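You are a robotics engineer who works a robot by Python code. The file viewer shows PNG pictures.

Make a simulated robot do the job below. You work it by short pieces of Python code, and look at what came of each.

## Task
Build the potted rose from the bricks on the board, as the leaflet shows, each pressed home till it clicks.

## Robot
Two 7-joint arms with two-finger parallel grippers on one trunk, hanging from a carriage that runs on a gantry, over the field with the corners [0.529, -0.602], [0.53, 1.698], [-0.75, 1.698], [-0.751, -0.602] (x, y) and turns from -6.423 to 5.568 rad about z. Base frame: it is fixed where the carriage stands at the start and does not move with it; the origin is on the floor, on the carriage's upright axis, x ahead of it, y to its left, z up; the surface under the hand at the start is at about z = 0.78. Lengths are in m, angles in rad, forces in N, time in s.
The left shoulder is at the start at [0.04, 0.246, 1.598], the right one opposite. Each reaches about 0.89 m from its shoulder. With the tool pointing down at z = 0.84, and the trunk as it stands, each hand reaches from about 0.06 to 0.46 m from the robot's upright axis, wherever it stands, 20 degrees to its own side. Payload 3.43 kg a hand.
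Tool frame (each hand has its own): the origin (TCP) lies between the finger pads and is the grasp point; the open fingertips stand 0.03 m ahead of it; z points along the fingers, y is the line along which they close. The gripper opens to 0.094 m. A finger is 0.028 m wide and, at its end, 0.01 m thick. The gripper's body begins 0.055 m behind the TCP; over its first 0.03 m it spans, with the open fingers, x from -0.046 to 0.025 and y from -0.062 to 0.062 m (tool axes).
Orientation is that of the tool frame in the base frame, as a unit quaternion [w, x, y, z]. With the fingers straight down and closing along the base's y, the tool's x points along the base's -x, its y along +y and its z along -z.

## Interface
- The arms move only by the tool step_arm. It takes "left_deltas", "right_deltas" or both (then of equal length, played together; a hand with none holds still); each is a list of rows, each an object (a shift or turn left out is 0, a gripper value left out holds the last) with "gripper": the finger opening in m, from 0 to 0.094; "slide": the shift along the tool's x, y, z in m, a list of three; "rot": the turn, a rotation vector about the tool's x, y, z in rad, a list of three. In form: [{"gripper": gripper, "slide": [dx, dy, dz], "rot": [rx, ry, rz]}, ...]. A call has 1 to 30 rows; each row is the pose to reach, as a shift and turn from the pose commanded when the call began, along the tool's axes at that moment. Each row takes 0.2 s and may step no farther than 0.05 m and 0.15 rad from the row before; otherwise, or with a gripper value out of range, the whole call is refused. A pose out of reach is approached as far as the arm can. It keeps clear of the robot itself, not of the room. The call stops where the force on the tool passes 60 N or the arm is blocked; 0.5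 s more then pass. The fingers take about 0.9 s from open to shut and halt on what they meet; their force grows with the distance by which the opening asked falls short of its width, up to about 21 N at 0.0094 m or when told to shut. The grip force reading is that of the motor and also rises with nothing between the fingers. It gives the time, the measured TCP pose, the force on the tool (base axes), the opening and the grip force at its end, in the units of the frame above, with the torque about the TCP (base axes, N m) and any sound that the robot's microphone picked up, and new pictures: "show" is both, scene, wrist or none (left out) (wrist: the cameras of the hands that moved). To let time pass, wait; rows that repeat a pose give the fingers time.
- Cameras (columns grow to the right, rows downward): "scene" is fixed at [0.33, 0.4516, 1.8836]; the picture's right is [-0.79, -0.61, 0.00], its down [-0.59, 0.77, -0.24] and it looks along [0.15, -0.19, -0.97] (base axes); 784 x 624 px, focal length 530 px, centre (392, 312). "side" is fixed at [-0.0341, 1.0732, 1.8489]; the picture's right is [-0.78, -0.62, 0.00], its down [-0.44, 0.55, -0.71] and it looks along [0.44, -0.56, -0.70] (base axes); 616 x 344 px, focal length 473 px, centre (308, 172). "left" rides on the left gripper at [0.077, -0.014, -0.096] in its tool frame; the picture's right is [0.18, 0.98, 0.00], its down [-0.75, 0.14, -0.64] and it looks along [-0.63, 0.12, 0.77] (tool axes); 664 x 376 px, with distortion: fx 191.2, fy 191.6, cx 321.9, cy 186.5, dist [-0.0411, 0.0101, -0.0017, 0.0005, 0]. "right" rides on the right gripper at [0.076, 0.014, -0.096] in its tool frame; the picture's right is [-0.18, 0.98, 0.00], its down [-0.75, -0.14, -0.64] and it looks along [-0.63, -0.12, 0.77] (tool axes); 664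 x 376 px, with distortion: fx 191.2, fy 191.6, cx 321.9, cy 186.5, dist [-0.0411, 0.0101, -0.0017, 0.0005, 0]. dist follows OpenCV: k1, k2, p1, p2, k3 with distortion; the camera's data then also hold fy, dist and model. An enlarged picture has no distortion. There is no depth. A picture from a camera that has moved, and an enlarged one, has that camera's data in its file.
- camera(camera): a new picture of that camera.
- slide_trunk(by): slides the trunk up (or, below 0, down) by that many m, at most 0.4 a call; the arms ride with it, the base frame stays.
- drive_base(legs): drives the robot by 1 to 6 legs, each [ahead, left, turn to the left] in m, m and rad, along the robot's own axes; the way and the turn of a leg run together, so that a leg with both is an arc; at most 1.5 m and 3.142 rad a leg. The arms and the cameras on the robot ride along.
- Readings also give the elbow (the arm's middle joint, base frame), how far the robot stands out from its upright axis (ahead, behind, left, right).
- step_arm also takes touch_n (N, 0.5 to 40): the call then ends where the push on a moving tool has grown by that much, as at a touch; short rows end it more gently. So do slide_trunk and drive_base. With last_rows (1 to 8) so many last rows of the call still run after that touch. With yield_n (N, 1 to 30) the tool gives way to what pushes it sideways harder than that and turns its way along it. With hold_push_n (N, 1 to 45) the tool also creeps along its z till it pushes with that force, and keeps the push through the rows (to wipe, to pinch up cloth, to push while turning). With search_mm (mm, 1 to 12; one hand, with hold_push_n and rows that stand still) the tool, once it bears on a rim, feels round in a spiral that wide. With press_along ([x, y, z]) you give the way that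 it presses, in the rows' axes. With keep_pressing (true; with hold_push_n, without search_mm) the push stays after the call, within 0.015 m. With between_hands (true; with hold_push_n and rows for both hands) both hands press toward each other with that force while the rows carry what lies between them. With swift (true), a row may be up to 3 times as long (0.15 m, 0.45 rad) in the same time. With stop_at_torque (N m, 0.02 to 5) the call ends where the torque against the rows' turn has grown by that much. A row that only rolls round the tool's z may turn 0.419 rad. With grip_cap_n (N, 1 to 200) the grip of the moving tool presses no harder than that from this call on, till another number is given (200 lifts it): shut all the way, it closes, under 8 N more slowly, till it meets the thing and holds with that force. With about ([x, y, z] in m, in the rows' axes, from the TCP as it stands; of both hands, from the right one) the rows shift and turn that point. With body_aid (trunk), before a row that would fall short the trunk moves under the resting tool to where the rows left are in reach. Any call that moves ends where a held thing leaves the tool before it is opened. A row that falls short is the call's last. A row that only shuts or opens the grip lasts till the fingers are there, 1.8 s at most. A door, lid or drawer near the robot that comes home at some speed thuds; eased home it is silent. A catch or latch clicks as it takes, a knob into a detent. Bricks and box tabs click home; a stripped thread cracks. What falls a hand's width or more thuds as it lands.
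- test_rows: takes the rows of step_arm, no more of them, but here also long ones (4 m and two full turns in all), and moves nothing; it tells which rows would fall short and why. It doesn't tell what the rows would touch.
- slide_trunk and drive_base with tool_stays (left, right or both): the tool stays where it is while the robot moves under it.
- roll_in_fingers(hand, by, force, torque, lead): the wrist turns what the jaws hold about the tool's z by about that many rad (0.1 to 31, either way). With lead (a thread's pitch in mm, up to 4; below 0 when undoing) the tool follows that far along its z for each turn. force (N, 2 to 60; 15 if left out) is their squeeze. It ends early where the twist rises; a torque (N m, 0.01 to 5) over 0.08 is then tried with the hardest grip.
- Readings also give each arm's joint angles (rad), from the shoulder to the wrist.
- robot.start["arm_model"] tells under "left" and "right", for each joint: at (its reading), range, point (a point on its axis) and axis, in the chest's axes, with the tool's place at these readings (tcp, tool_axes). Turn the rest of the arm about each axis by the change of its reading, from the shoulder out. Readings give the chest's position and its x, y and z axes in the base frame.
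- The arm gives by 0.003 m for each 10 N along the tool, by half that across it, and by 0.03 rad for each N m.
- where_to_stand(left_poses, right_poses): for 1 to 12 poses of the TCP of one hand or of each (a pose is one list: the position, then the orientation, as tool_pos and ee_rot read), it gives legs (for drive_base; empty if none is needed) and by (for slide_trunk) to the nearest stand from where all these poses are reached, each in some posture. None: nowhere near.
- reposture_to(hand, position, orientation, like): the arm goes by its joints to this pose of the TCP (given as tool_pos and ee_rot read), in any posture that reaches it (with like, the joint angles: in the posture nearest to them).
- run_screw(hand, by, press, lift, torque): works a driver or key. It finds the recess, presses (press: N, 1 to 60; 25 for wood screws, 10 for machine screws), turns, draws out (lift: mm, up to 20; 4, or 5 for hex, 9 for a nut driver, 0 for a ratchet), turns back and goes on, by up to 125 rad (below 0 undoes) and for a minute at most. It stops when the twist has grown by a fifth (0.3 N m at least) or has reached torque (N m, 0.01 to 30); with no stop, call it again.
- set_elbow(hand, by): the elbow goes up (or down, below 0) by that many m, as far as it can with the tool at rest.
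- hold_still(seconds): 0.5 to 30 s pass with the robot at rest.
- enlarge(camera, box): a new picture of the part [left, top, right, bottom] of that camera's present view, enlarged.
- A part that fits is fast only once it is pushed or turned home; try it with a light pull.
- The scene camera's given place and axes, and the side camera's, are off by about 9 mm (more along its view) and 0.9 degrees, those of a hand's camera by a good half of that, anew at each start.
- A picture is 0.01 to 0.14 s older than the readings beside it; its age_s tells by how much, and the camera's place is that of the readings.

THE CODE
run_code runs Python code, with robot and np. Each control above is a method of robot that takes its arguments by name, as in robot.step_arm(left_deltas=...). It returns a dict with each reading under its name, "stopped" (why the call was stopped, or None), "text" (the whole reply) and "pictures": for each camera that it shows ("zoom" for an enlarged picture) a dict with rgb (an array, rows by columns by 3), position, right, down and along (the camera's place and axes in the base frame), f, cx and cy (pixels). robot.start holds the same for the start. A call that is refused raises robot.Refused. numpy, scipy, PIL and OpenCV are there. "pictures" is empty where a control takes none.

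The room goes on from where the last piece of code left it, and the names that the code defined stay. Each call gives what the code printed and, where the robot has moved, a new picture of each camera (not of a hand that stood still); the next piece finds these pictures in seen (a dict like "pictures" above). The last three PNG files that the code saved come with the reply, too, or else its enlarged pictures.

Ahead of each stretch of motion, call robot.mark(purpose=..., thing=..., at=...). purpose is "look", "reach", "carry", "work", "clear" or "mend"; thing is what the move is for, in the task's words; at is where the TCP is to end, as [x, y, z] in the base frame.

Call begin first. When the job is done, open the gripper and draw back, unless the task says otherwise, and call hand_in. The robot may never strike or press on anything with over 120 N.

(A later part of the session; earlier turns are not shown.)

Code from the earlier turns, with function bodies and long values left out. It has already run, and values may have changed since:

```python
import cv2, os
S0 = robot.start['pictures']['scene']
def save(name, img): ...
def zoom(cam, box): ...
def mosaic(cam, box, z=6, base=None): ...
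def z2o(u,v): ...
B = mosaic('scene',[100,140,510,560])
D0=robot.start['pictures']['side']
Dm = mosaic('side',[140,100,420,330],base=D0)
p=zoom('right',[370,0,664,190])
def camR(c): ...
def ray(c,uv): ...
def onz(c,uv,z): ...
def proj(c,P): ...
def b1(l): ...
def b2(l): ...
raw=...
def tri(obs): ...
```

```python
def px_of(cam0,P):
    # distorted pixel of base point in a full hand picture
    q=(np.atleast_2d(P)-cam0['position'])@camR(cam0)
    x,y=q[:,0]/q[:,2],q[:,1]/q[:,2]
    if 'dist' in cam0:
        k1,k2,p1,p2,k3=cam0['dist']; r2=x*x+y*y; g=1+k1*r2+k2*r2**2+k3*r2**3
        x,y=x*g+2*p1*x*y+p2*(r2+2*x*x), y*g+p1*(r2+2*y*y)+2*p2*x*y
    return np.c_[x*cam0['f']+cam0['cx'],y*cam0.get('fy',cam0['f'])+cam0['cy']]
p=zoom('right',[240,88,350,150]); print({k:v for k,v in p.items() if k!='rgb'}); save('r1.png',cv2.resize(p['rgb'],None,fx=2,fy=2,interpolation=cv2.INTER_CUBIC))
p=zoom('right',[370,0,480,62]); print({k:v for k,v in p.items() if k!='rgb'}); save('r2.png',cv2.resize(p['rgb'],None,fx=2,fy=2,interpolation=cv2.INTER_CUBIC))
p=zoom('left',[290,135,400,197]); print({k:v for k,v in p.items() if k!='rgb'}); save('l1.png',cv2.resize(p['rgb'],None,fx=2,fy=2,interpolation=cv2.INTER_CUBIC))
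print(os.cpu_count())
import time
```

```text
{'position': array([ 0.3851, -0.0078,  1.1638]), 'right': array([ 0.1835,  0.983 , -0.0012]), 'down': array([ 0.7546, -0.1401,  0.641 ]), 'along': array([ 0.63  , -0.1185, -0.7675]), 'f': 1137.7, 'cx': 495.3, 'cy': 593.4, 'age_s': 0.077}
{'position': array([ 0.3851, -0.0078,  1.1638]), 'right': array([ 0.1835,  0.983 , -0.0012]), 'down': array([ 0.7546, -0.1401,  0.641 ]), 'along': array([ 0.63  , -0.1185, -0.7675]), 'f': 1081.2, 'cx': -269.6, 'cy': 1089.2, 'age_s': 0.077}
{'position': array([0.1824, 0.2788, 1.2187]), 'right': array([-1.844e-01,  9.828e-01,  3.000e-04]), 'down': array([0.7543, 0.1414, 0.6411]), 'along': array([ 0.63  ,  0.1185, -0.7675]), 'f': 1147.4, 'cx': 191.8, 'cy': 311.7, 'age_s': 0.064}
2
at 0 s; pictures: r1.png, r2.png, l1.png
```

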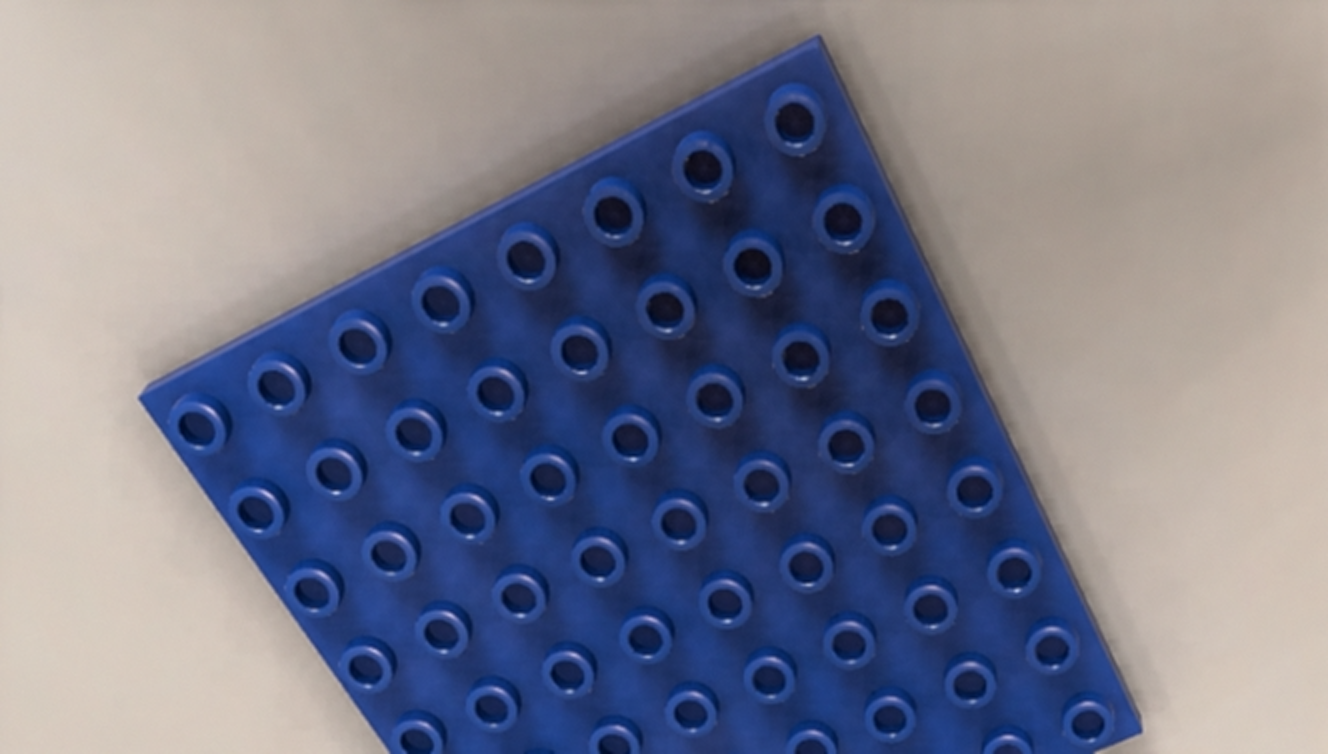

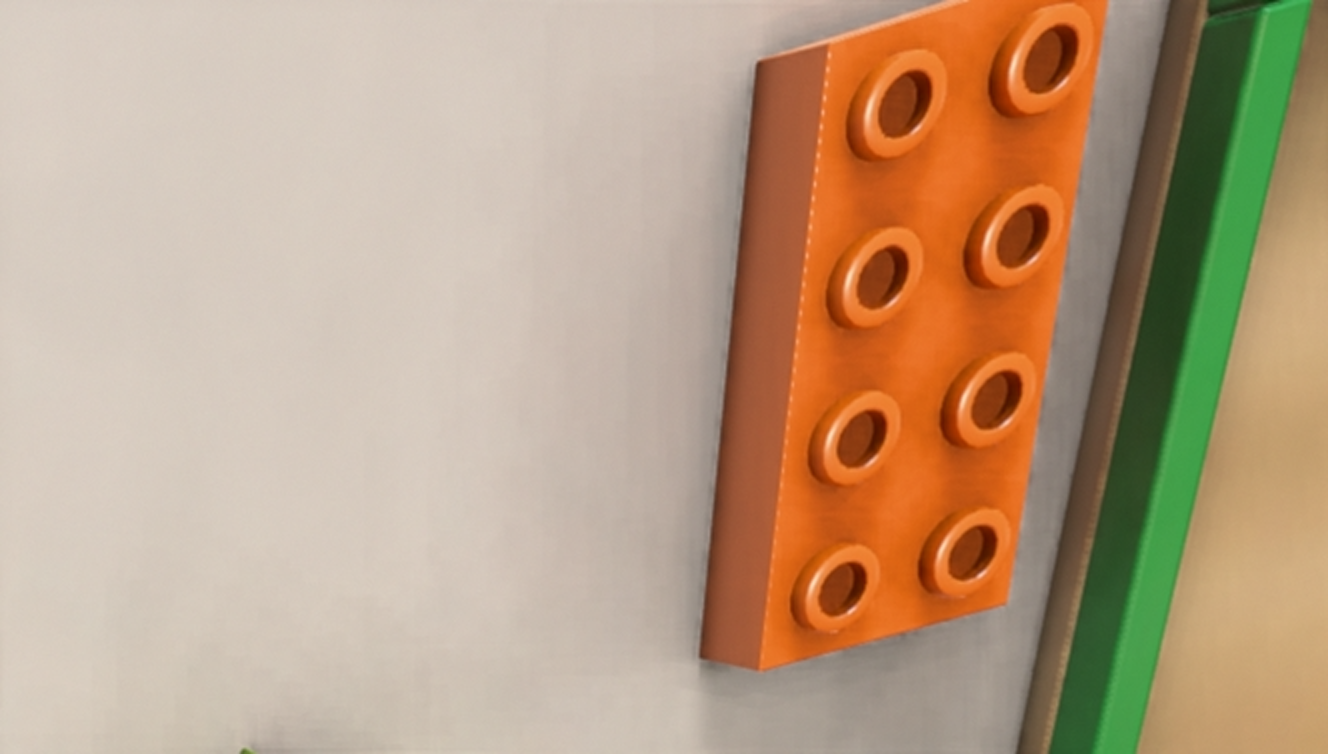

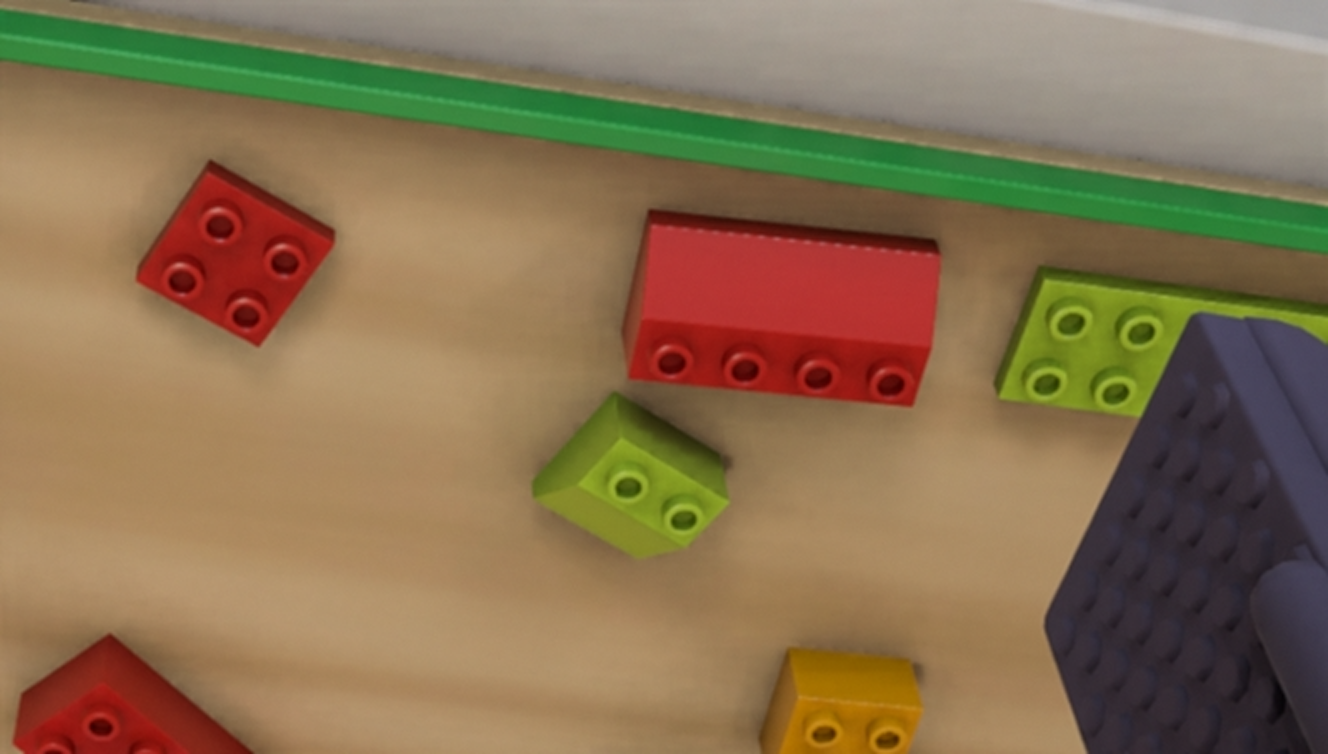

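```python
src = r'''
import numpy as np, cv2
from scipy.spatial.transform import Rotation as Rot
from scipy.optimize import least_squares
from scipy.ndimage import map_coordinates
from PIL import Image
GEO=dict(p=0.016,gap=0.0001,H=0.0192,Hp=0.0064,hs=0.0036,ri=0.0029,ro=0.0047,lip=0.004)
TYPES={'BP':(8,8,'p'),'O':(4,2,'b'),'R':(4,2,'b'),'G44':(4,4,'p'),'BR':(4,2,'p'),'G':(2,2,'b'),'Y':(2,2,'b'),'RP':(2,2,'p'),'L':(6,2,'p'),'LS':(2,2,'s'),'P':(2,2,'s'),'RS':(4,2,'s')}
def typ(n): return TYPES[n] if n in TYPES else TYPES[n[:-1]]
def height(n,G=None):
    G=G or GEO; return G['Hp'] if typ(n)[2]=='p' else G['H']
def T_(R=None,t=None):
    T=np.eye(4)
    if R is not None: T[:3,:3]=R
    if t is not None: T[:3,3]=t
    return T
def Rz(a): return Rot.from_rotvec([0,0,a]).as_matrix()
def Txy(x,y,z,a): return T_(Rz(a),[x,y,z])
def Tv(v): return T_(Rot.from_rotvec(v[3:6]).as_matrix(),v[:3])
def vT(T): return np.r_[T[:3,3],Rot.from_matrix(T[:3,:3]).as_rotvec()]
def inv(T): return T_(T[:3,:3].T,-T[:3,:3].T@T[:3,3])
def ap(T,P): return np.asarray(P)@T[:3,:3].T+T[:3,3]
def yaw(T): return np.arctan2(T[1,0],T[0,0])
def wrap(a,m=2*np.pi): return (a+m/2)%m-m/2
def studs(n,G=None):
    G=G or GEO; nx,ny,k=typ(n); p=G['p']
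    ys=[0.5] if k=='s' else np.arange(ny)-(ny-1)/2
    return np.array([[x*p,y*p,height(n,G)+G['hs']] for x in np.arange(nx)-(nx-1)/2 for y in ys])
def poly(n,G=None):
    G=G or GEO; nx,ny,k=typ(n); a=nx*G['p']/2-G['gap']; b=ny*G['p']/2-G['gap']; h=height(n,G)
    pr=[(-b,0),(b,0),(b,h),(0,h),(-b,G['lip'])] if k=='s' else [(-b,0),(b,0),(b,h),(-b,h)]
    m=len(pr); V=np.array([[s*a,y,z] for s in(-1,1) for y,z in pr])
    F=[list(range(m))[::-1],list(range(m,2*m))]+[[i,(i+1)%m,m+(i+1)%m,m+i] for i in range(m)]
    N=[]
    for f in F:
        nn=np.cross(V[f[1]]-V[f[0]],V[f[2]]-V[f[1]]); nn/=np.linalg.norm(nn)
        if nn@(V[f].mean(0)-V.mean(0))<0: nn=-nn
        N.append(nn)
    E={}
    for j,f in enumerate(F):
        for i in range(len(f)): E.setdefault(tuple(sorted((f[i],f[(i+1)%len(f)]))),[]).append(j)
    return V,F,np.array(N),E
def model_pts(n,G=None):
    # points, tangents, kind (0 line, 1 stud hole), faces
    G=G or GEO; V,F,N,E=poly(n,G); V0=poly(n,dict(G,p=0.016,H=0.0192,Hp=0.0064,lip=0.004,gap=0))[0]
    P=[];Tn=[];K=[];Fa=[]
    for (i,j),fs in E.items():
        L=np.linalg.norm(V0[j]-V0[i]); m=max(1,int(L/0.003)); 
        for s in (np.arange(m)+1)/(m+1):
            P.append(V[i]+(V[j]-V[i])*s); Tn.append((V[j]-V[i])/np.linalg.norm(V[j]-V[i])); K.append(0); Fa.append(fs)
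    for c in studs(n,G):
        for a in np.arange(12)*np.pi/6:
            P.append(c+G['ri']*np.array([np.cos(a),np.sin(a),0])); Tn.append([-np.sin(a),np.cos(a),0]); K.append(1); Fa.append([0,0])
    return np.array(P),np.array(Tn),np.array(K),np.array(Fa)
_mc={}
def MP(n,G=None):
    G=G or GEO; key=(typ(n),tuple(sorted(G.items())))
    if key not in _mc:
        if len(_mc)>600: _mc.clear()
        _mc[key]=model_pts(n,G)
    return _mc[key]
def camT(c):
    M=np.array([c['right'],c['down'],c['along']]).T; u,_,vt=np.linalg.svd(M); return T_(u@vt,np.array(c['position']))
def nproj(Tc,P):
    q=ap(inv(Tc),P); return q[:,:2]/q[:,2:3]
def mk_tile(p):
    rgb=np.asarray(p['rgb']); return dict(rgb=np.clip(rgb,0,255).astype(np.uint8),f=float(p['f']),cx=float(p['cx'])-0.5,cy=float(p['cy'])-0.5)
def hidden(o,P,n,T,shrink=0.0004,with_studs=True):
    # is the segment o->P blocked by brick n at T?
    Ti=inv(T); o=ap(Ti,o); P=ap(Ti,P); d=P-o; V,F,N,E=poly(n)
    t0=np.zeros(len(P)); t1=np.ones(len(P))
    for f,nn in zip(F,N):
        a=nn@(o-V[f[0]])+shrink; b=d@nn
        with np.errstate(all='ignore'): t=-a/b
        t0=np.where(b<0,np.maximum(t0,t),t0); t1=np.where(b>0,np.minimum(t1,t),t1)
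    h=t0<t1
    if with_studs:
        S=studs(n); zt=S[0,2]
        for z in (zt-0.0006,zt-GEO['hs']/2):
            t=(z-o[2])/d[:,2]; X=o[:2]+d[:,:2]*t[:,None]
            dd=np.linalg.norm(X[:,None]-S[None,:,:2],axis=2).min(1)
            h|=(dd<GEO['ro']+0.0005)&(t<1-1e-6)&(t>0)
    return h
def sample(tiles,xy):
    # xy: (n,m,2) normalised; one tile for each row
    out=np.full(xy.shape[:2]+(3,),np.nan); best=np.full(len(xy),0.0); ff=np.zeros(len(xy))
    for t in tiles:
        uv=xy*t['f']+[t['cx'],t['cy']]; H,W=t['rgb'].shape[:2]
        mg=np.minimum(np.minimum(uv[...,0],W-1-uv[...,0]),np.minimum(uv[...,1],H-1-uv[...,1])).min(1)
        sc=np.where(mg>2,np.minimum(mg,40)+t['f']/5,0); s=sc>best
        if s.any():
            if 'g' not in t: t['g']=cv2.GaussianBlur(t['rgb'],(0,0),0.7)
            out[s]=cv2.remap(t['g'],uv[s][...,0].astype(np.float32),uv[s][...,1].astype(np.float32),cv2.INTER_LINEAR)
            best[s]=sc[s]; ff[s]=t['f']
    return out,ff
HUE={'BP':112,'O':12,'R':179,'G44':65,'BR':9,'G':65,'Y':20,'RP':179,'L':38,'LS':38,'P':167,'RS':179}
def colour_ok(n,rgb):
    hsv=cv2.cvtColor(np.nan_to_num(rgb).astype(np.uint8)[None],cv2.COLOR_RGB2HSV)[0].astype(float)
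    h=HUE[n] if n in HUE else HUE[n[:-1]]; dh=np.abs((hsv[:,0]-h+90)%180-90)
    smin={'P':40,'BP':130,'BR':55}.get(n if n in HUE else n[:-1],85)
    return (dh<13)&(hsv[:,1]>smin)
def measure(view,Tc,n,T,others=(),rng=0.0012,lines=True,holes=True,mask=None):
    # returns idx, target (normalised), normal, weight (1/normalised unit -> metres at the brick)
    P,Tn,K,Fa=MP(n); V,F,N,E=poly(n); o=Tc[:3,3]; ol=ap(inv(T),o)
    cs=np.array([N[j]@(ol-V[f[0]])/np.linalg.norm(ol) for j,f in enumerate(F)]); front=cs>0
    nf=front[Fa].sum(1); vis=np.where(K==0,(nf>0)&lines,(ol[2]>P[:,2])&holes)
    # leave out edges beside a face seen edge-on
    vis&=~((K==0)&(np.abs(cs[Fa]).min(1)<0.06)&(nf==2))
    W=ap(T,P); q=ap(inv(Tc),W); vis&=q[:,2]>0.02
    idx=np.where(vis)[0]
    if len(idx)==0: return None
    h=hidden(o,W[idx],n,T)&(K[idx]==0)
    for m,Tm in others:
        if m!=n: h|=hidden(o,W[idx],m,Tm,shrink=-0.0002 if np.linalg.norm(Tm[:3,3]-T[:3,3])>0.07 else 0.0003)
    if mask is not None: h|=mask(o,W[idx])
    idx=idx[~h]
    if len(idx)==0: return None
    x=nproj(Tc,W[idx]); t=nproj(Tc,ap(T,P[idx]+Tn[idx]*1e-4))-x; t/=np.linalg.norm(t,axis=1)[:,None]
    nr=np.c_[t[:,1],-t[:,0]]
    # normal points outward
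    S=studs(n); cen=np.where(K[idx,None]==1,S[np.linalg.norm(P[idx,None]-S[None],axis=2).argmin(1)],V.mean(0))
    nr*=np.sign(((x-nproj(Tc,ap(T,cen)))*nr).sum(1))[:,None]
    z=q[idx,2]; fmax=max(tt['f'] for tt in view['tiles'])
    half=np.maximum(rng/z,2.0/fmax); half=np.where(K[idx]==1,np.minimum(half,np.maximum(0.0016/z,2.0/fmax)),half)
    ext=half+2.5/fmax; M=41
    s=np.linspace(-1,1,M)[None]*ext[:,None]
    acc=0
    for k in(-1,0,1):
        lat=np.where(K[idx]==1,0.0003,0.0008)/z*k
        I,ff=sample(view['tiles'],x[:,None]+nr[:,None]*s[...,None]+(t*lat[:,None])[:,None]); acc=acc+I/3
    ok=~np.isnan(acc).any((1,2)); I=np.nan_to_num(acc)
    step=ext*2/(M-1)*np.maximum(ff,1)
    from scipy.ndimage import gaussian_filter1d
    g=gaussian_filter1d(I,max(0.8,float(np.median(0.6/step))),axis=1,order=1,mode='nearest')/step[:,None,None]
    lum=g@np.array([.35,.45,.2])
    chroma=np.linalg.norm(g-g.mean(2,keepdims=True),axis=2)
    sc=np.where(K[idx,None]==1,lum,np.sqrt(lum**2+1.0*chroma**2))
    scw=np.where(np.abs(s)<=half[:,None],sc*(1-0.35*(s/half[:,None])**2),-1e9)
    j=scw.argmax(1).clip(1,M-2); r=np.arange(len(j)); a,b,c=sc[r,j-1],sc[r,j],sc[r,j+1]
    ok&=(b>=a)&(b>=c)&(b>2.0)
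    with np.errstate(all='ignore'): dj=np.nan_to_num(0.5*(a-c)/(a-2*b+c)).clip(-1,1)
    off=s[r,j]+dj*ext*2/(M-1)
    # colour check on the brick's own side
    dd=np.where(K[idx]==1,1,-1)*np.maximum(0.0008/z,2.5/fmax)
    C,_=sample(view['tiles'],(x+nr*(off+dd)[:,None])[:,None]); ok&=colour_ok(n,C[:,0])
    sig=np.hypot(0.45/np.maximum(ff,1),0.00010/z)*np.sqrt(1+(5/np.maximum(b,1))**2)
    sig*=np.where((K[idx]==0)&(nf[idx]==2),1.5,1)
    if ok.sum()==0: return None
    return dict(n=n,idx=idx[ok],x=(x+nr*off[:,None])[ok],nr=nr[ok],sig=sig[ok],z=z[ok],K=K[idx][ok])
def resid(m,Tc,T,G=None):
    return ((nproj(Tc,ap(T,MP(m['n'],G)[0][m['idx']]))-m['x'])*m['nr']).sum(1)/m['sig']
def render(view,Tc,centre,half,size=700,items=(),ms=()):
    # picture about a base point with model overlay
    c=nproj(Tc,[centre])[0]; z=ap(inv(Tc),centre)[2]; h=half/z
    g=np.linspace(-h,h,size); xy=np.stack(np.meshgrid(c[0]+g,c[1]+g),-1); out=np.zeros((size,size,3),np.uint8)
    for t in sorted(view['tiles'],key=lambda t:t['f']):
        uv=(xy*t['f']+[t['cx'],t['cy']]).astype(np.float32); H,W=t['rgb'].shape[:2]
        k=(uv[...,0]>=0)&(uv[...,0]<=W-1)&(uv[...,1]>=0)&(uv[...,1]<=H-1)
        out[k]=cv2.remap(t['rgb'],uv[...,0],uv[...,1],cv2.INTER_CUBIC)[k]
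    px=lambda x:((x-c+h)/(2*h)*(size-1))
    for n,T in items:
        P=MP(n)[0]; W=ap(T,P); k=~(hidden(Tc[:3,3],W,n,T,with_studs=False))
        for m,Tm in items:
            if m!=n: k&=~hidden(Tc[:3,3],W,m,Tm,with_studs=False)
        for u in px(nproj(Tc,W[k])):
            if np.abs(u).max()<5000: cv2.circle(out,(int(u[0]*16),int(u[1]*16)),18,(0,255,255),-1,cv2.LINE_AA,4)
    for m in ms:
        for u in px(m['x']): cv2.circle(out,(int(u[0]*16),int(u[1]*16)),14,(255,255,0),-1,cv2.LINE_AA,4)
    return out
'''
open('vis.py','w').write(src); exec(src)
FULL={c:robot.start['pictures'][c] for c in ['scene','side','left','right']}
def tiles_at(cam,full,pts,z=6):
    H,W=full['rgb'].shape[:2]; w,h=W/z,H/z; uv=px_of(full,np.array(pts)); 
    q=(np.array(pts)-full['position'])@camR(full)
    uv=uv[(q[:,2]>0.02)&(uv[:,0]>0)&(uv[:,0]<W)&(uv[:,1]>0)&(uv[:,1]<H)]; out=[]
    mx,my=w*0.12,h*0.15
    while len(uv):
        i=uv[:,1].argmin(); y0=uv[i,1]-my; band=uv[:,1]<=y0+h-my+1e-6
        x0=uv[band,0].min()-mx; k=band&(uv[:,0]<=x0+w-mx+1e-6)
        cx,cy=(uv[k].min(0)+uv[k].max(0))/2
        x0=np.clip(cx-w/2,0,W-w); y0=np.clip(cy-h/2,0,H-h)
        out.append(mk_tile(zoom(cam,[x0,y0,x0+w,y0+h]))); uv=uv[~k]
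    return out
ZT,ZB=0.78,0.786
onT=['BP','O1','R1','O2','LS1']
POSE={}
for n,v in raw.items():
    z0=ZT if n in onT else ZB; P=onz(B,v,z0+height(n)+GEO['hs'])
    if len(P)==4:
        c=P.mean(0); d=(P[3]-P[0])+(P[2]-P[1]); POSE[n]=Txy(c[0],c[1],z0,np.arctan2(d[1],d[0]))
    else:
        sl={'LS1':(-20,-45),'LS2':(-20,-45),'P1':(45,8),'P2':(40,30),'RS1':(40,30),'RS2':(-40,-30)}[n]
        c=P.mean(0); s=onz(B,v.mean(0)+sl,c[2])[0]-c; d=P[1]-P[0]; a=np.arctan2(d[1],d[0])
        if (Rz(a)@[0,-1,0])@s<0: a+=np.pi
        c=c+Rz(a)@[0,-0.008,0]; POSE[n]=Txy(c[0],c[1],z0,a)
allpts=np.concatenate([ap(T,poly(n)[0]*1.15) for n,T in POSE.items()]+[ap(POSE['BP'],studs('BP'))])
t0=time.time()
V0={c:dict(cam=c,T0=camT(FULL[c]),tiles=tiles_at(c,FULL[c],allpts)) for c in FULL}
print({c:len(v['tiles']) for c,v in V0.items()},time.time()-t0)
save('t.png',np.hstack([render(V0[c],V0[c]['T0'],POSE['RP'][:3,3],0.16,500,list(POSE.items())) for c in V0]))
```

```text
{'scene': 13, 'side': 12, 'left': 10, 'right': 21} 39.778464794158936
at 0 s; pictures: t.png
```

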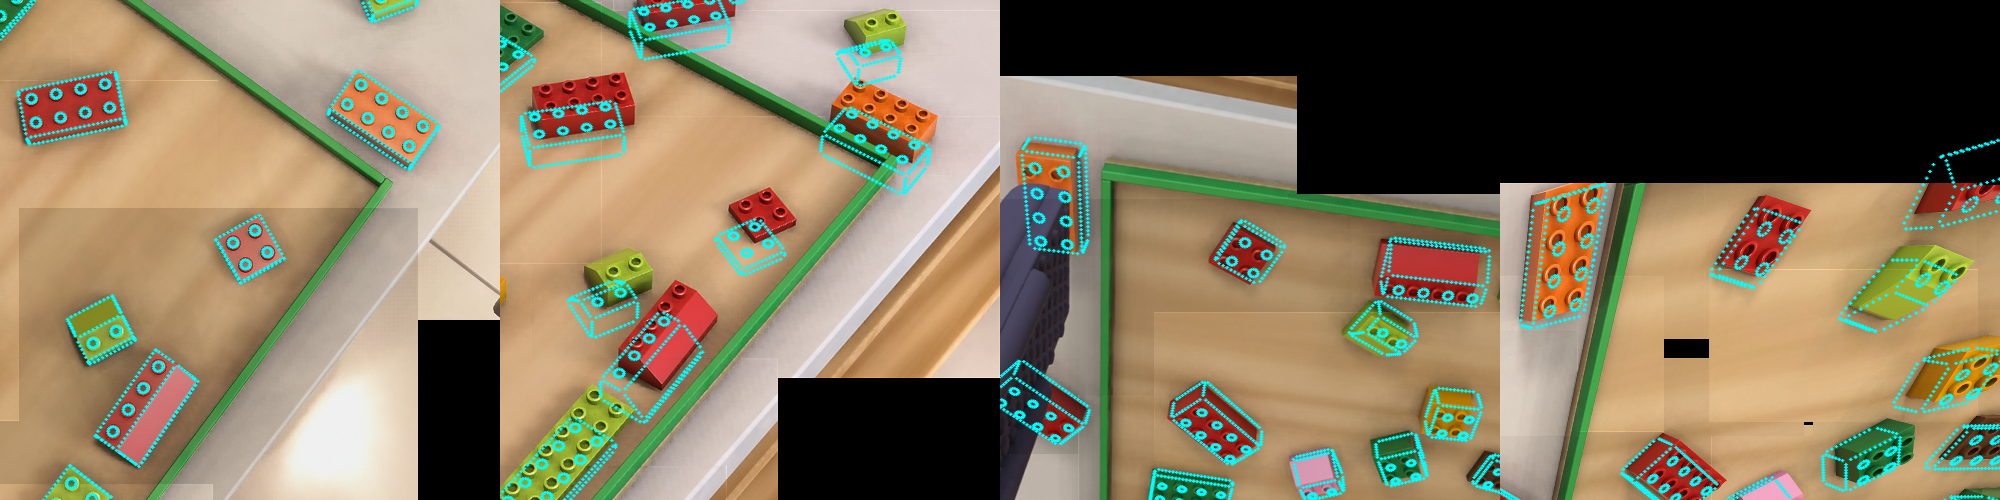

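```python
def nrm(c,uv): uv=np.array(uv,float).reshape(-1,2); return np.c_[(uv[:,0]-c['cx'])/c['f'],(uv[:,1]-c['cy'])/c['f']]
obs=[] # cam, brick, stud index, normalised
def near_stud(n,uv):
    x=proj(B,ap(POSE[n],studs(n))); return int(np.linalg.norm(x-uv,axis=1).argmin())
for n,v in raw.items():
    for uv in v: obs.append(('scene',n,near_stud(n,uv),nrm(B,uv)[0]))
for n,i,s in [('G44',0,(881,353)),('L2',3,(526,1113)),('RP',0,(1261,611)),('BP',2,(1545,232)),('G3',0,(330,801)),('O2',0,(1383,467)),('O1',0,(1194,228)),('O4',3,(630,1171)),('O3',0,(637,506))]:
    obs.append(('side',n,near_stud(n,raw[n][i]),nrm(Dm,s)[0]))
def grp(cam,c,n,uvs):
    x=nrm(c,uvs); ids=[near_stud(n,uv) for uv in raw[n]]; y=nproj(V0[cam]['T0'],ap(POSE[n],studs(n)[ids]))
    for xx in x:
        j=np.linalg.norm((y-y.mean(0))-(xx-x.mean(0)),axis=1).argmin(); obs.append((cam,n,ids[j],xx))
grp('right',dict(f=588.6,cx=417.2,cy=396.5),'BP',[(366,120),(212,200),(304,333),(443,276)])
c2=dict(f=365.2,cx=-10.4,cy=367.7)
grp('right',c2,'O2',[(231,17),(256,10),(221,99),(243,93)])
grp('right',c2,'RP',[(402,26),(422,34),(384,55),(403,62)])
grp('right',c2,'P1',[(402,275),(423,266)])
c3=dict(f=1147.4*2,cx=191.8*2,cy=311.7*2)
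grp('left',c3,'RP',[(220,225),(286,261),(182,279),(246,314)])
grp('left',c3,'RS1',[(670,360),(889,383)])
grp('left',c3,'LS2',[(628,485),(682,517)])
names=list(POSE); cams=list(V0)
def unpack(x):
    C={c:V0[c]['T0']@Tv(x[6*i:6*i+6]) for i,c in enumerate(cams)}
    zt,zb=x[24:26]; P={n:Txy(x[26+3*i],x[27+3*i],zt if n in onT else zb,x[28+3*i]) for i,n in enumerate(names)}
    return C,P
def prior(x):
    return np.concatenate([x[6*i:6*i+6]/np.r_[[0.007 if c in('scene','side') else 0.003]*3,[0.01 if c in('scene','side') else 0.006]*3] for i,c in enumerate(cams)])
x0=np.r_[np.zeros(24),ZT,ZB,np.concatenate([[POSE[n][0,3],POSE[n][1,3],yaw(POSE[n])] for n in names])]
def f(x):
    C,P=unpack(x)
    return np.r_[np.concatenate([(nproj(C[c],ap(P[n],studs(n)[[j]]))[0]-u)/{'scene':4e-4,'side':5e-4,'right':2e-3,'left':1e-3}[c] for c,n,j,u in obs]),prior(x)]
s=least_squares(f,x0,x_scale=0.01); X=s.x; print(np.sqrt(np.mean(s.fun**2)),X[:26].round(4))
C,POSE=unpack(X)
save('t.png',np.hstack([render(V0[c],C[c],POSE['R2'][:3,3],0.2,500,list(POSE.items())) for c in V0]))
```

```text
0.45908232397640114 [-3.000e-04  3.000e-03  8.800e-03  4.800e-03  5.100e-03 -9.700e-03
 -5.600e-03  2.600e-03  2.000e-04 -9.000e-03  3.600e-03  7.100e-03
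 -4.000e-04 -4.000e-04 -6.600e-03  1.000e-03  1.300e-03  1.400e-03
  9.000e-04  1.100e-03  4.500e-03  2.600e-03 -1.900e-03  8.000e-04
  7.810e-01  7.899e-01]
at 0 s; pictures: t.png
```

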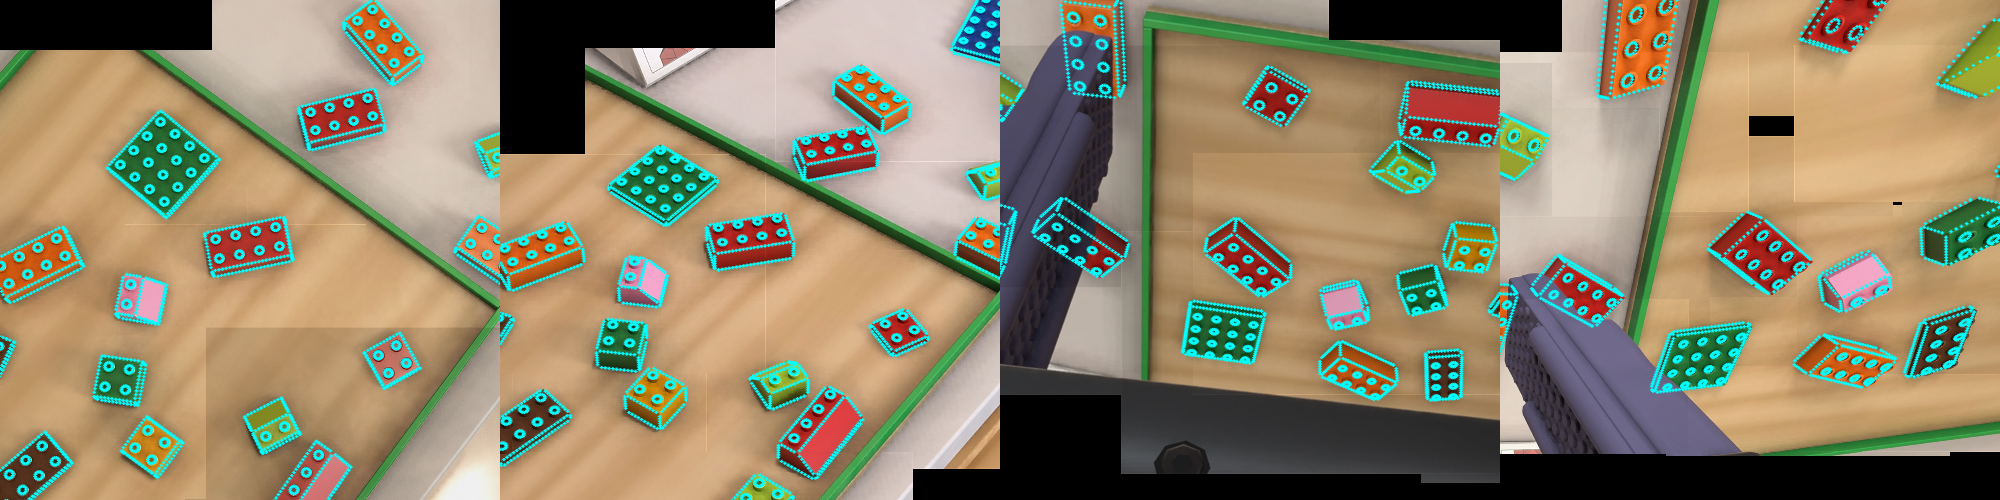

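```python
gk=['gap','H','Hp','hs','ri','lip']
skip={('left',n) for n in ['O2','R1','O1','L1','L2','G3','P2']}|{('right','R1'),('right','O1')}
def full_ba(X,rng,free_geo=True):
    C,P=unpack(X); ms=[]
    for c in cams:
        for n in names:
            if (c,n) in skip: continue
            near=[(m,P[m]) for m in names if np.linalg.norm(P[m][:3,3]-P[n][:3,3])<0.1]
            m=measure(V0[c],C[c],n,P[n],near,rng=rng)
            if m is not None and len(m['idx'])>15: ms.append((c,m))
    g0=np.array([GEO[k] for k in gk])
    def f(x):
        C,P=unpack(x[:len(X)]); G=dict(GEO,**dict(zip(gk,x[len(X):]))) if free_geo else GEO
        r=np.concatenate([resid(m,C[c],P[m['n']],G) for c,m in ms])
        r=np.sign(r)*np.sqrt(4*np.log1p(r*r/4))
        return np.r_[r,prior(x)*3,(x[len(X):]-g0)/0.001]
    s=least_squares(f,np.r_[X,g0],x_scale=0.001,max_nfev=12)
    if free_geo: GEO.update(dict(zip(gk,map(float,s.x[len(X):]))))
    C,P=unpack(s.x[:len(X)])
    for c in cams:
        r=np.concatenate([resid(m,C[c],P[m['n']])*m['sig']*m['z'] for cc,m in ms if cc==c]); print(c,len(r),'med mm %.3f'%(np.median(np.abs(r))*1e3),end='; ')
    print({k:round(v*1e3,2) for k,v in GEO.items()},s.x[24:26].round(4))
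    return s.x[:len(X)],ms
t0=time.time()
for rng in (0.0015,0.001,0.0008):
    X,ms=full_ba(X,rng)
print(time.time()-t0, X[:24].reshape(4,6).round(4))
C,POSE=unpack(X)
for n in names: print(n,POSE[n][:3,3].round(4),np.degrees(yaw(POSE[n])).round(1))
im=[]
for c,n in [('scene','RS1'),('side','RS1'),('left','RS1'),('right','O2'),('scene','BR2'),('side','BR2'),('right','LS1'),('right','BP')]:
    im.append(render(V0[c],C[c],POSE[n][:3,3]+[0,0,0.01],0.045 if n!='BP' else 0.08,500,[(n,POSE[n])],[m for cc,m in ms if cc==c and m['n']==n]))
save('t.png',np.vstack([np.hstack(im[:4]),np.hstack(im[4:])]))
```

```text
scene 3718 med mm 0.079; side 2699 med mm 0.082; left 1566 med mm 0.144; right 1213 med mm 0.072; {'p': 16.0, 'gap': 0.31, 'H': 18.74, 'Hp': 5.94, 'hs': 4.07, 'ri': 2.88, 'ro': 4.7, 'lip': 6.49} [0.7809 0.7888]
scene 3703 med mm 0.072; side 3686 med mm 0.071; left 2148 med mm 0.105; right 1984 med mm 0.064; {'p': 16.0, 'gap': 0.3, 'H': 18.72, 'Hp': 5.94, 'hs': 4.18, 'ri': 2.89, 'ro': 4.7, 'lip': 6.63} [0.7807 0.7886]
scene 3465 med mm 0.070; side 3781 med mm 0.075; left 2180 med mm 0.099; right 2213 med mm 0.058; {'p': 16.0, 'gap': 0.3, 'H': 18.7, 'Hp': 5.93, 'hs': 4.22, 'ri': 2.89, 'ro': 4.7, 'lip': 6.64} [0.7807 0.7886]
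27.878694534301758 [[-0.0026  0.0061  0.0075  0.0074  0.0064 -0.01  ]
 [-0.0094  0.0015 -0.0012 -0.0106  0.0053  0.0043]
 [-0.0004 -0.0016 -0.008   0.0003  0.002   0.0018]
 [ 0.0003  0.0018  0.006   0.0056 -0.0028 -0.0002]]
BP [ 0.5466 -0.097   0.7807] -165.6
O1 [0.6071 0.0869 0.7807] 167.4
R1 [0.5915 0.1617 0.7807] -126.9
O2 [0.4194 0.1737 0.7807] -176.8
G44 [0.6809 0.2823 0.7886] 178.0
R2 [0.5807 0.2938 0.7886] -129.5
O3 [0.7029 0.4098 0.7886] -113.7
BR1 [0.7029 0.4918 0.7886] -163.3
G1 [0.5902 0.4391 0.7886] -150.5
RP [0.4346 0.2943 0.7886] 157.5
Y [0.537  0.4624 0.7886] -176.9
G2 [0.6622 0.5599 0.7886] 171.0
BR2 [0.5997 0.5393 0.7886] 80.9
G3 [0.6919 0.6546 0.7886] -157.7
L1 [0.4208 0.5157 0.7886] 92.0
L2 [0.5315 0.6652 0.7886] 89.6
O4 [0.4742 0.6789 0.7886] 93.2
LS1 [0.4724 0.1013 0.7807] 59.2
LS2 [0.4762 0.3923 0.7886] 65.8
P1 [0.6196 0.3798 0.7886] -60.5
P2 [0.6076 0.6256 0.7886] -84.3
RS1 [0.4224 0.4125 0.7886] -86.3
RS2 [0.418  0.6232 0.7886] 88.6
at 0 s; pictures: t.png
```

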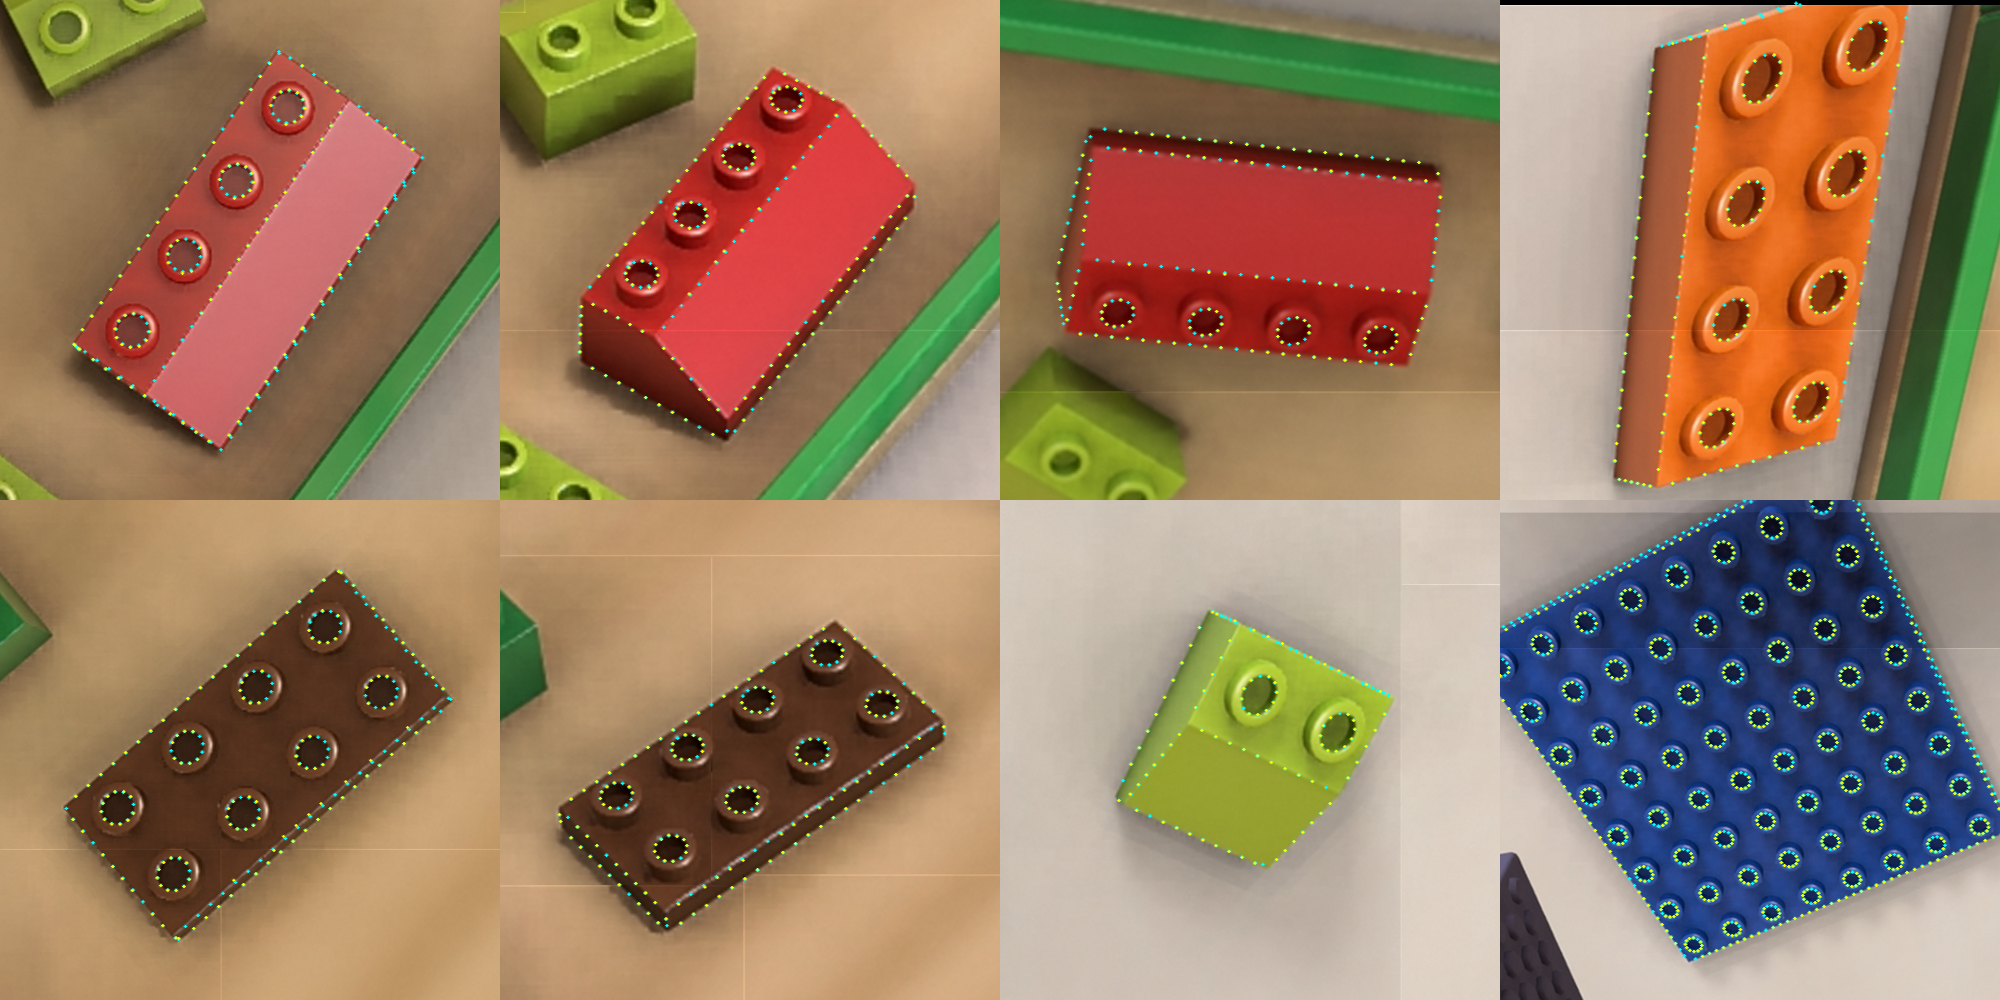

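```python
def cc(c,base):
    T=C[c]; return dict(position=T[:3,3],right=T[:3,0],down=T[:3,1],along=T[:3,2],f=base['f'],cx=base['cx'],cy=base['cy'])
Sc,Dc=cc('scene',S0),cc('side',D0); Bc,Dmc=cc('scene',B),cc('side',Dm)
for a,b in [((228,105),(250,55)),((304,221),(283,141)),((440,110),(367,93))]: print('leaflet',tri([(Sc,a),(Dc,b)]).round(3))
# shelf front edge
def plane(c,a,b):
    n=np.cross(ray(c,a)[0],ray(c,b)[0]); return n,n@c['position']
n1,d1=plane(Sc,(0,280),(287,0)); n2,d2=plane(Dc,(0,126),(272,0))
for y in (0,0.4,0.8): print('shelf',np.linalg.solve([n1,n2,[0,1,0]],[d1,d2,y]).round(3))
for a,b in [(b1((1138,1152)),(1433,567)),(b1((145,433)),(750,211))]: print('rim outer top',tri([(Bc,a),(Dmc,b)]).round(4))
rim=[]
for b in [(1422,568),(750,220),(22,818),(742,1352)]: rim.append(onz(Dmc,b,0.8)[0]); print('rim inner',rim[-1].round(4))
print('table edge',onz(Sc,(260,600),0.78).round(3),onz(Sc,(560,208),0.78).round(3))
# ortho map
def ortho(view,Tc,z,box,res=0.0005):
    xs=np.arange(box[1],box[0],-res); ys=np.arange(box[3],box[2],-res); Y,Xx=np.meshgrid(ys,xs)
    xy=nproj(Tc,np.c_[Xx.ravel(),Y.ravel(),np.full(Xx.size,z)]).reshape(Xx.shape+(2,)); out=np.zeros(Xx.shape+(3,),np.uint8)
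    for t in view['tiles']:
        uv=(xy*t['f']+[t['cx'],t['cy']]).astype(np.float32); H,W=t['rgb'].shape[:2]
        k=(uv[...,0]>=0)&(uv[...,0]<=W-1)&(uv[...,1]>=0)&(uv[...,1]<=H-1); out[k]=cv2.remap(t['rgb'],uv[...,0],uv[...,1],cv2.INTER_CUBIC)[k]
    return out
box=[0.3,0.85,-0.25,0.8]
om=ortho(dict(tiles=[mk_tile(S0),mk_tile(B)]),C['scene'],0.80,box,0.0006)
for n in names:
    p=POSE[n][:3,3]; cv2.putText(om,n,(int((box[3]-p[1])/0.0006),int((box[1]-p[0])/0.0006)),0,0.7,(255,255,255),2)
save('map.png',om)
```

```text
leaflet [0.917 0.17  1.055]
leaflet [0.778 0.189 0.785]
leaflet [ 0.715 -0.233  0.772]
shelf [0.834 0.    1.241]
shelf [0.8   0.4   1.284]
shelf [0.765 0.8   1.327]
rim outer top [0.3894 0.2054 0.797 ]
rim outer top [0.8356 0.2164 0.7997]
rim inner [0.3922 0.2119 0.8   ]
rim inner [0.83   0.2223 0.8   ]
rim inner [0.8139 0.7396 0.8   ]
rim inner [0.3799 0.7299 0.8   ]
table edge [[0.346 0.818 0.78 ]] [[ 0.349 -0.195  0.78 ]]
at 0 s; pictures: map.png
```

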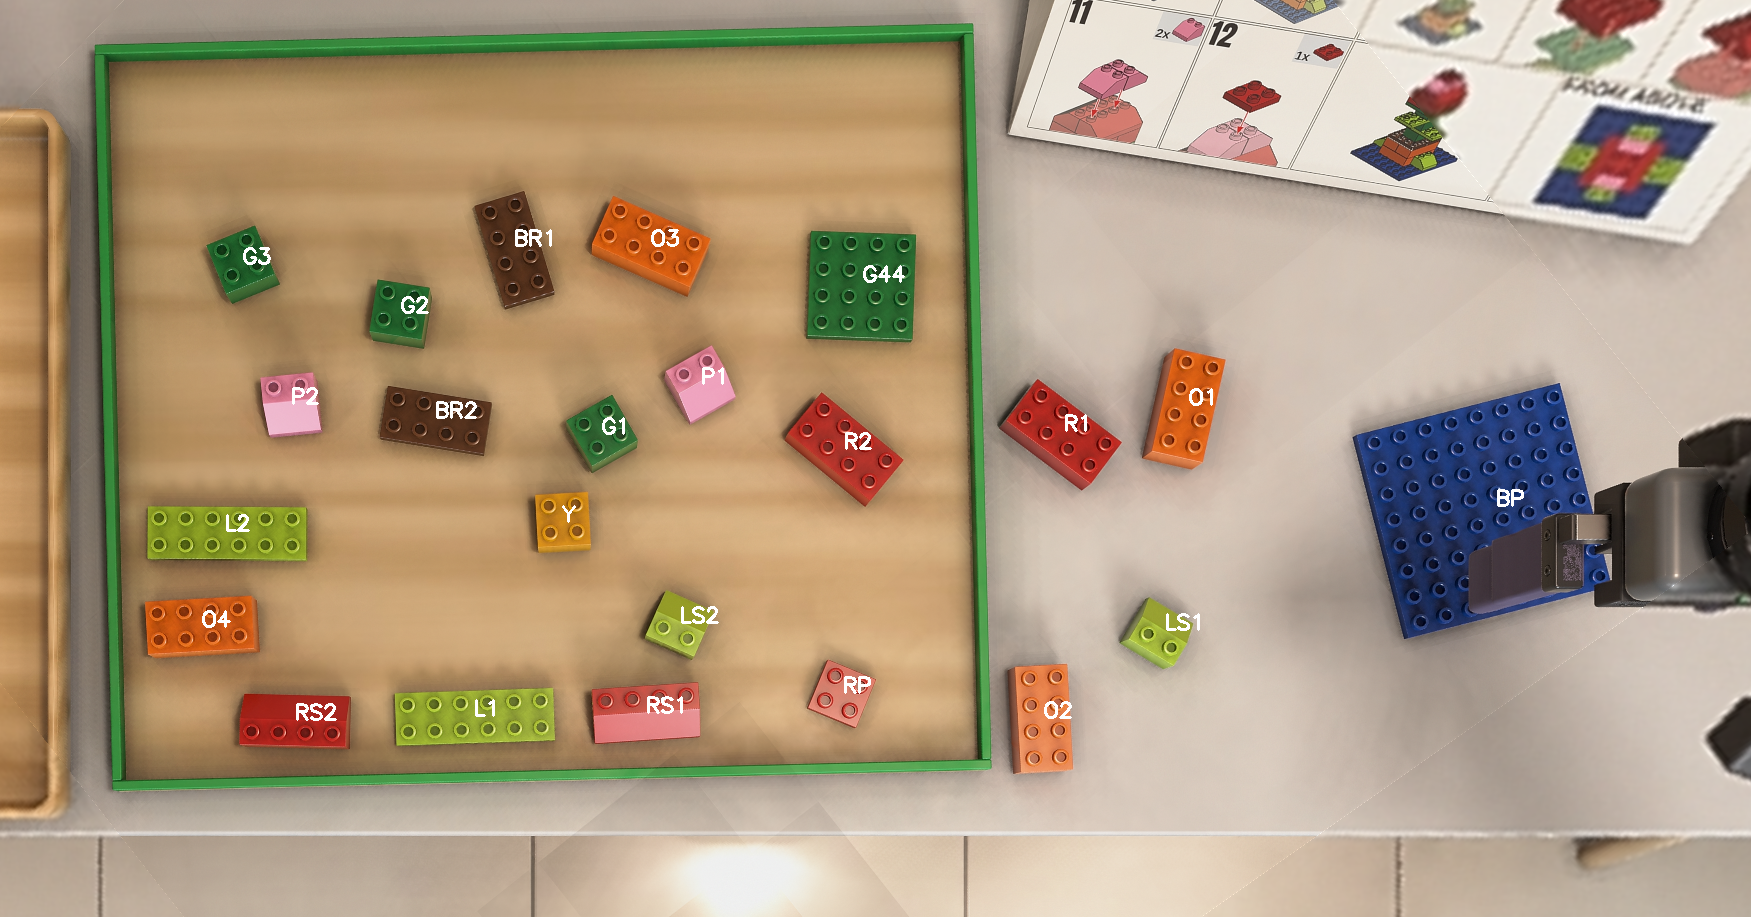

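```python
def Tpose(r,h='left'):
    q=r[h+'_ee_rot']; return T_(Rot.from_quat([q[1],q[2],q[3],q[0]]).as_matrix(),np.array(r[h+'_tool_pos']))
Tt=Tpose(robot.start)
print('nominal hand-eye',(inv(Tt)@V0['left']['T0']).round(4)); print('BA hand-eye',(inv(Tt)@C['left']).round(4))
def tips(w): return np.array([[sx*0.014,sy*(w/2+t),0.03] for sy in(-1,1) for sx in(1,-1) for t in(0,0.01)])
P=ap(Tt,tips(0.094))
extra=np.concatenate([P,ap(Tt,tips(0.094)-[0,0,0.03]),ap(Tt,tips(0.094)-[0,0,0.055])])
Vf=dict(tiles=tiles_at('left',FULL['left'],extra)); Vs=dict(tiles=tiles_at('side',FULL['side'],extra))
def show(view,Tc,cen,half,pts,size=900,gain=1.8):
    im=render(view,Tc,cen,half,size); im=np.clip(im.astype(float)*gain,0,255).astype(np.uint8)
    c=nproj(Tc,[cen])[0]; h=half/ap(inv(Tc),cen)[2]
    for u in (nproj(Tc,pts)-c+h)/(2*h)*(size-1): cv2.circle(im,(int(u[0]),int(u[1])),3,(255,0,0),-1)
    return im,(c,h,size)
a,ia=show(Vf,C['left'],ap(Tt,[0,-0.047,0.02]),0.03,P); b,ib=show(Vf,C['left'],ap(Tt,[0,0.047,0.02]),0.03,P)
save('t.png',np.hstack([a,b]))
c_,ic=show(Vs,C['side'],ap(Tt,[0,0,0.0]),0.075,P,1000); save('t2.png',c_)
```

```text
nominal hand-eye [[ 0.1864 -0.7541 -0.6298  0.0765]
 [ 0.9825  0.1416  0.1213 -0.0154]
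 [-0.0023 -0.6414  0.7672 -0.0948]
 [ 0.      0.      0.      1.    ]]
BA hand-eye [[ 0.1864 -0.7545 -0.6292  0.0826]
 [ 0.9825  0.1399  0.1232 -0.017 ]
 [-0.005  -0.6412  0.7674 -0.0999]
 [ 0.      0.      0.      1.    ]]
at 0 s; pictures: t.png, t2.png
```

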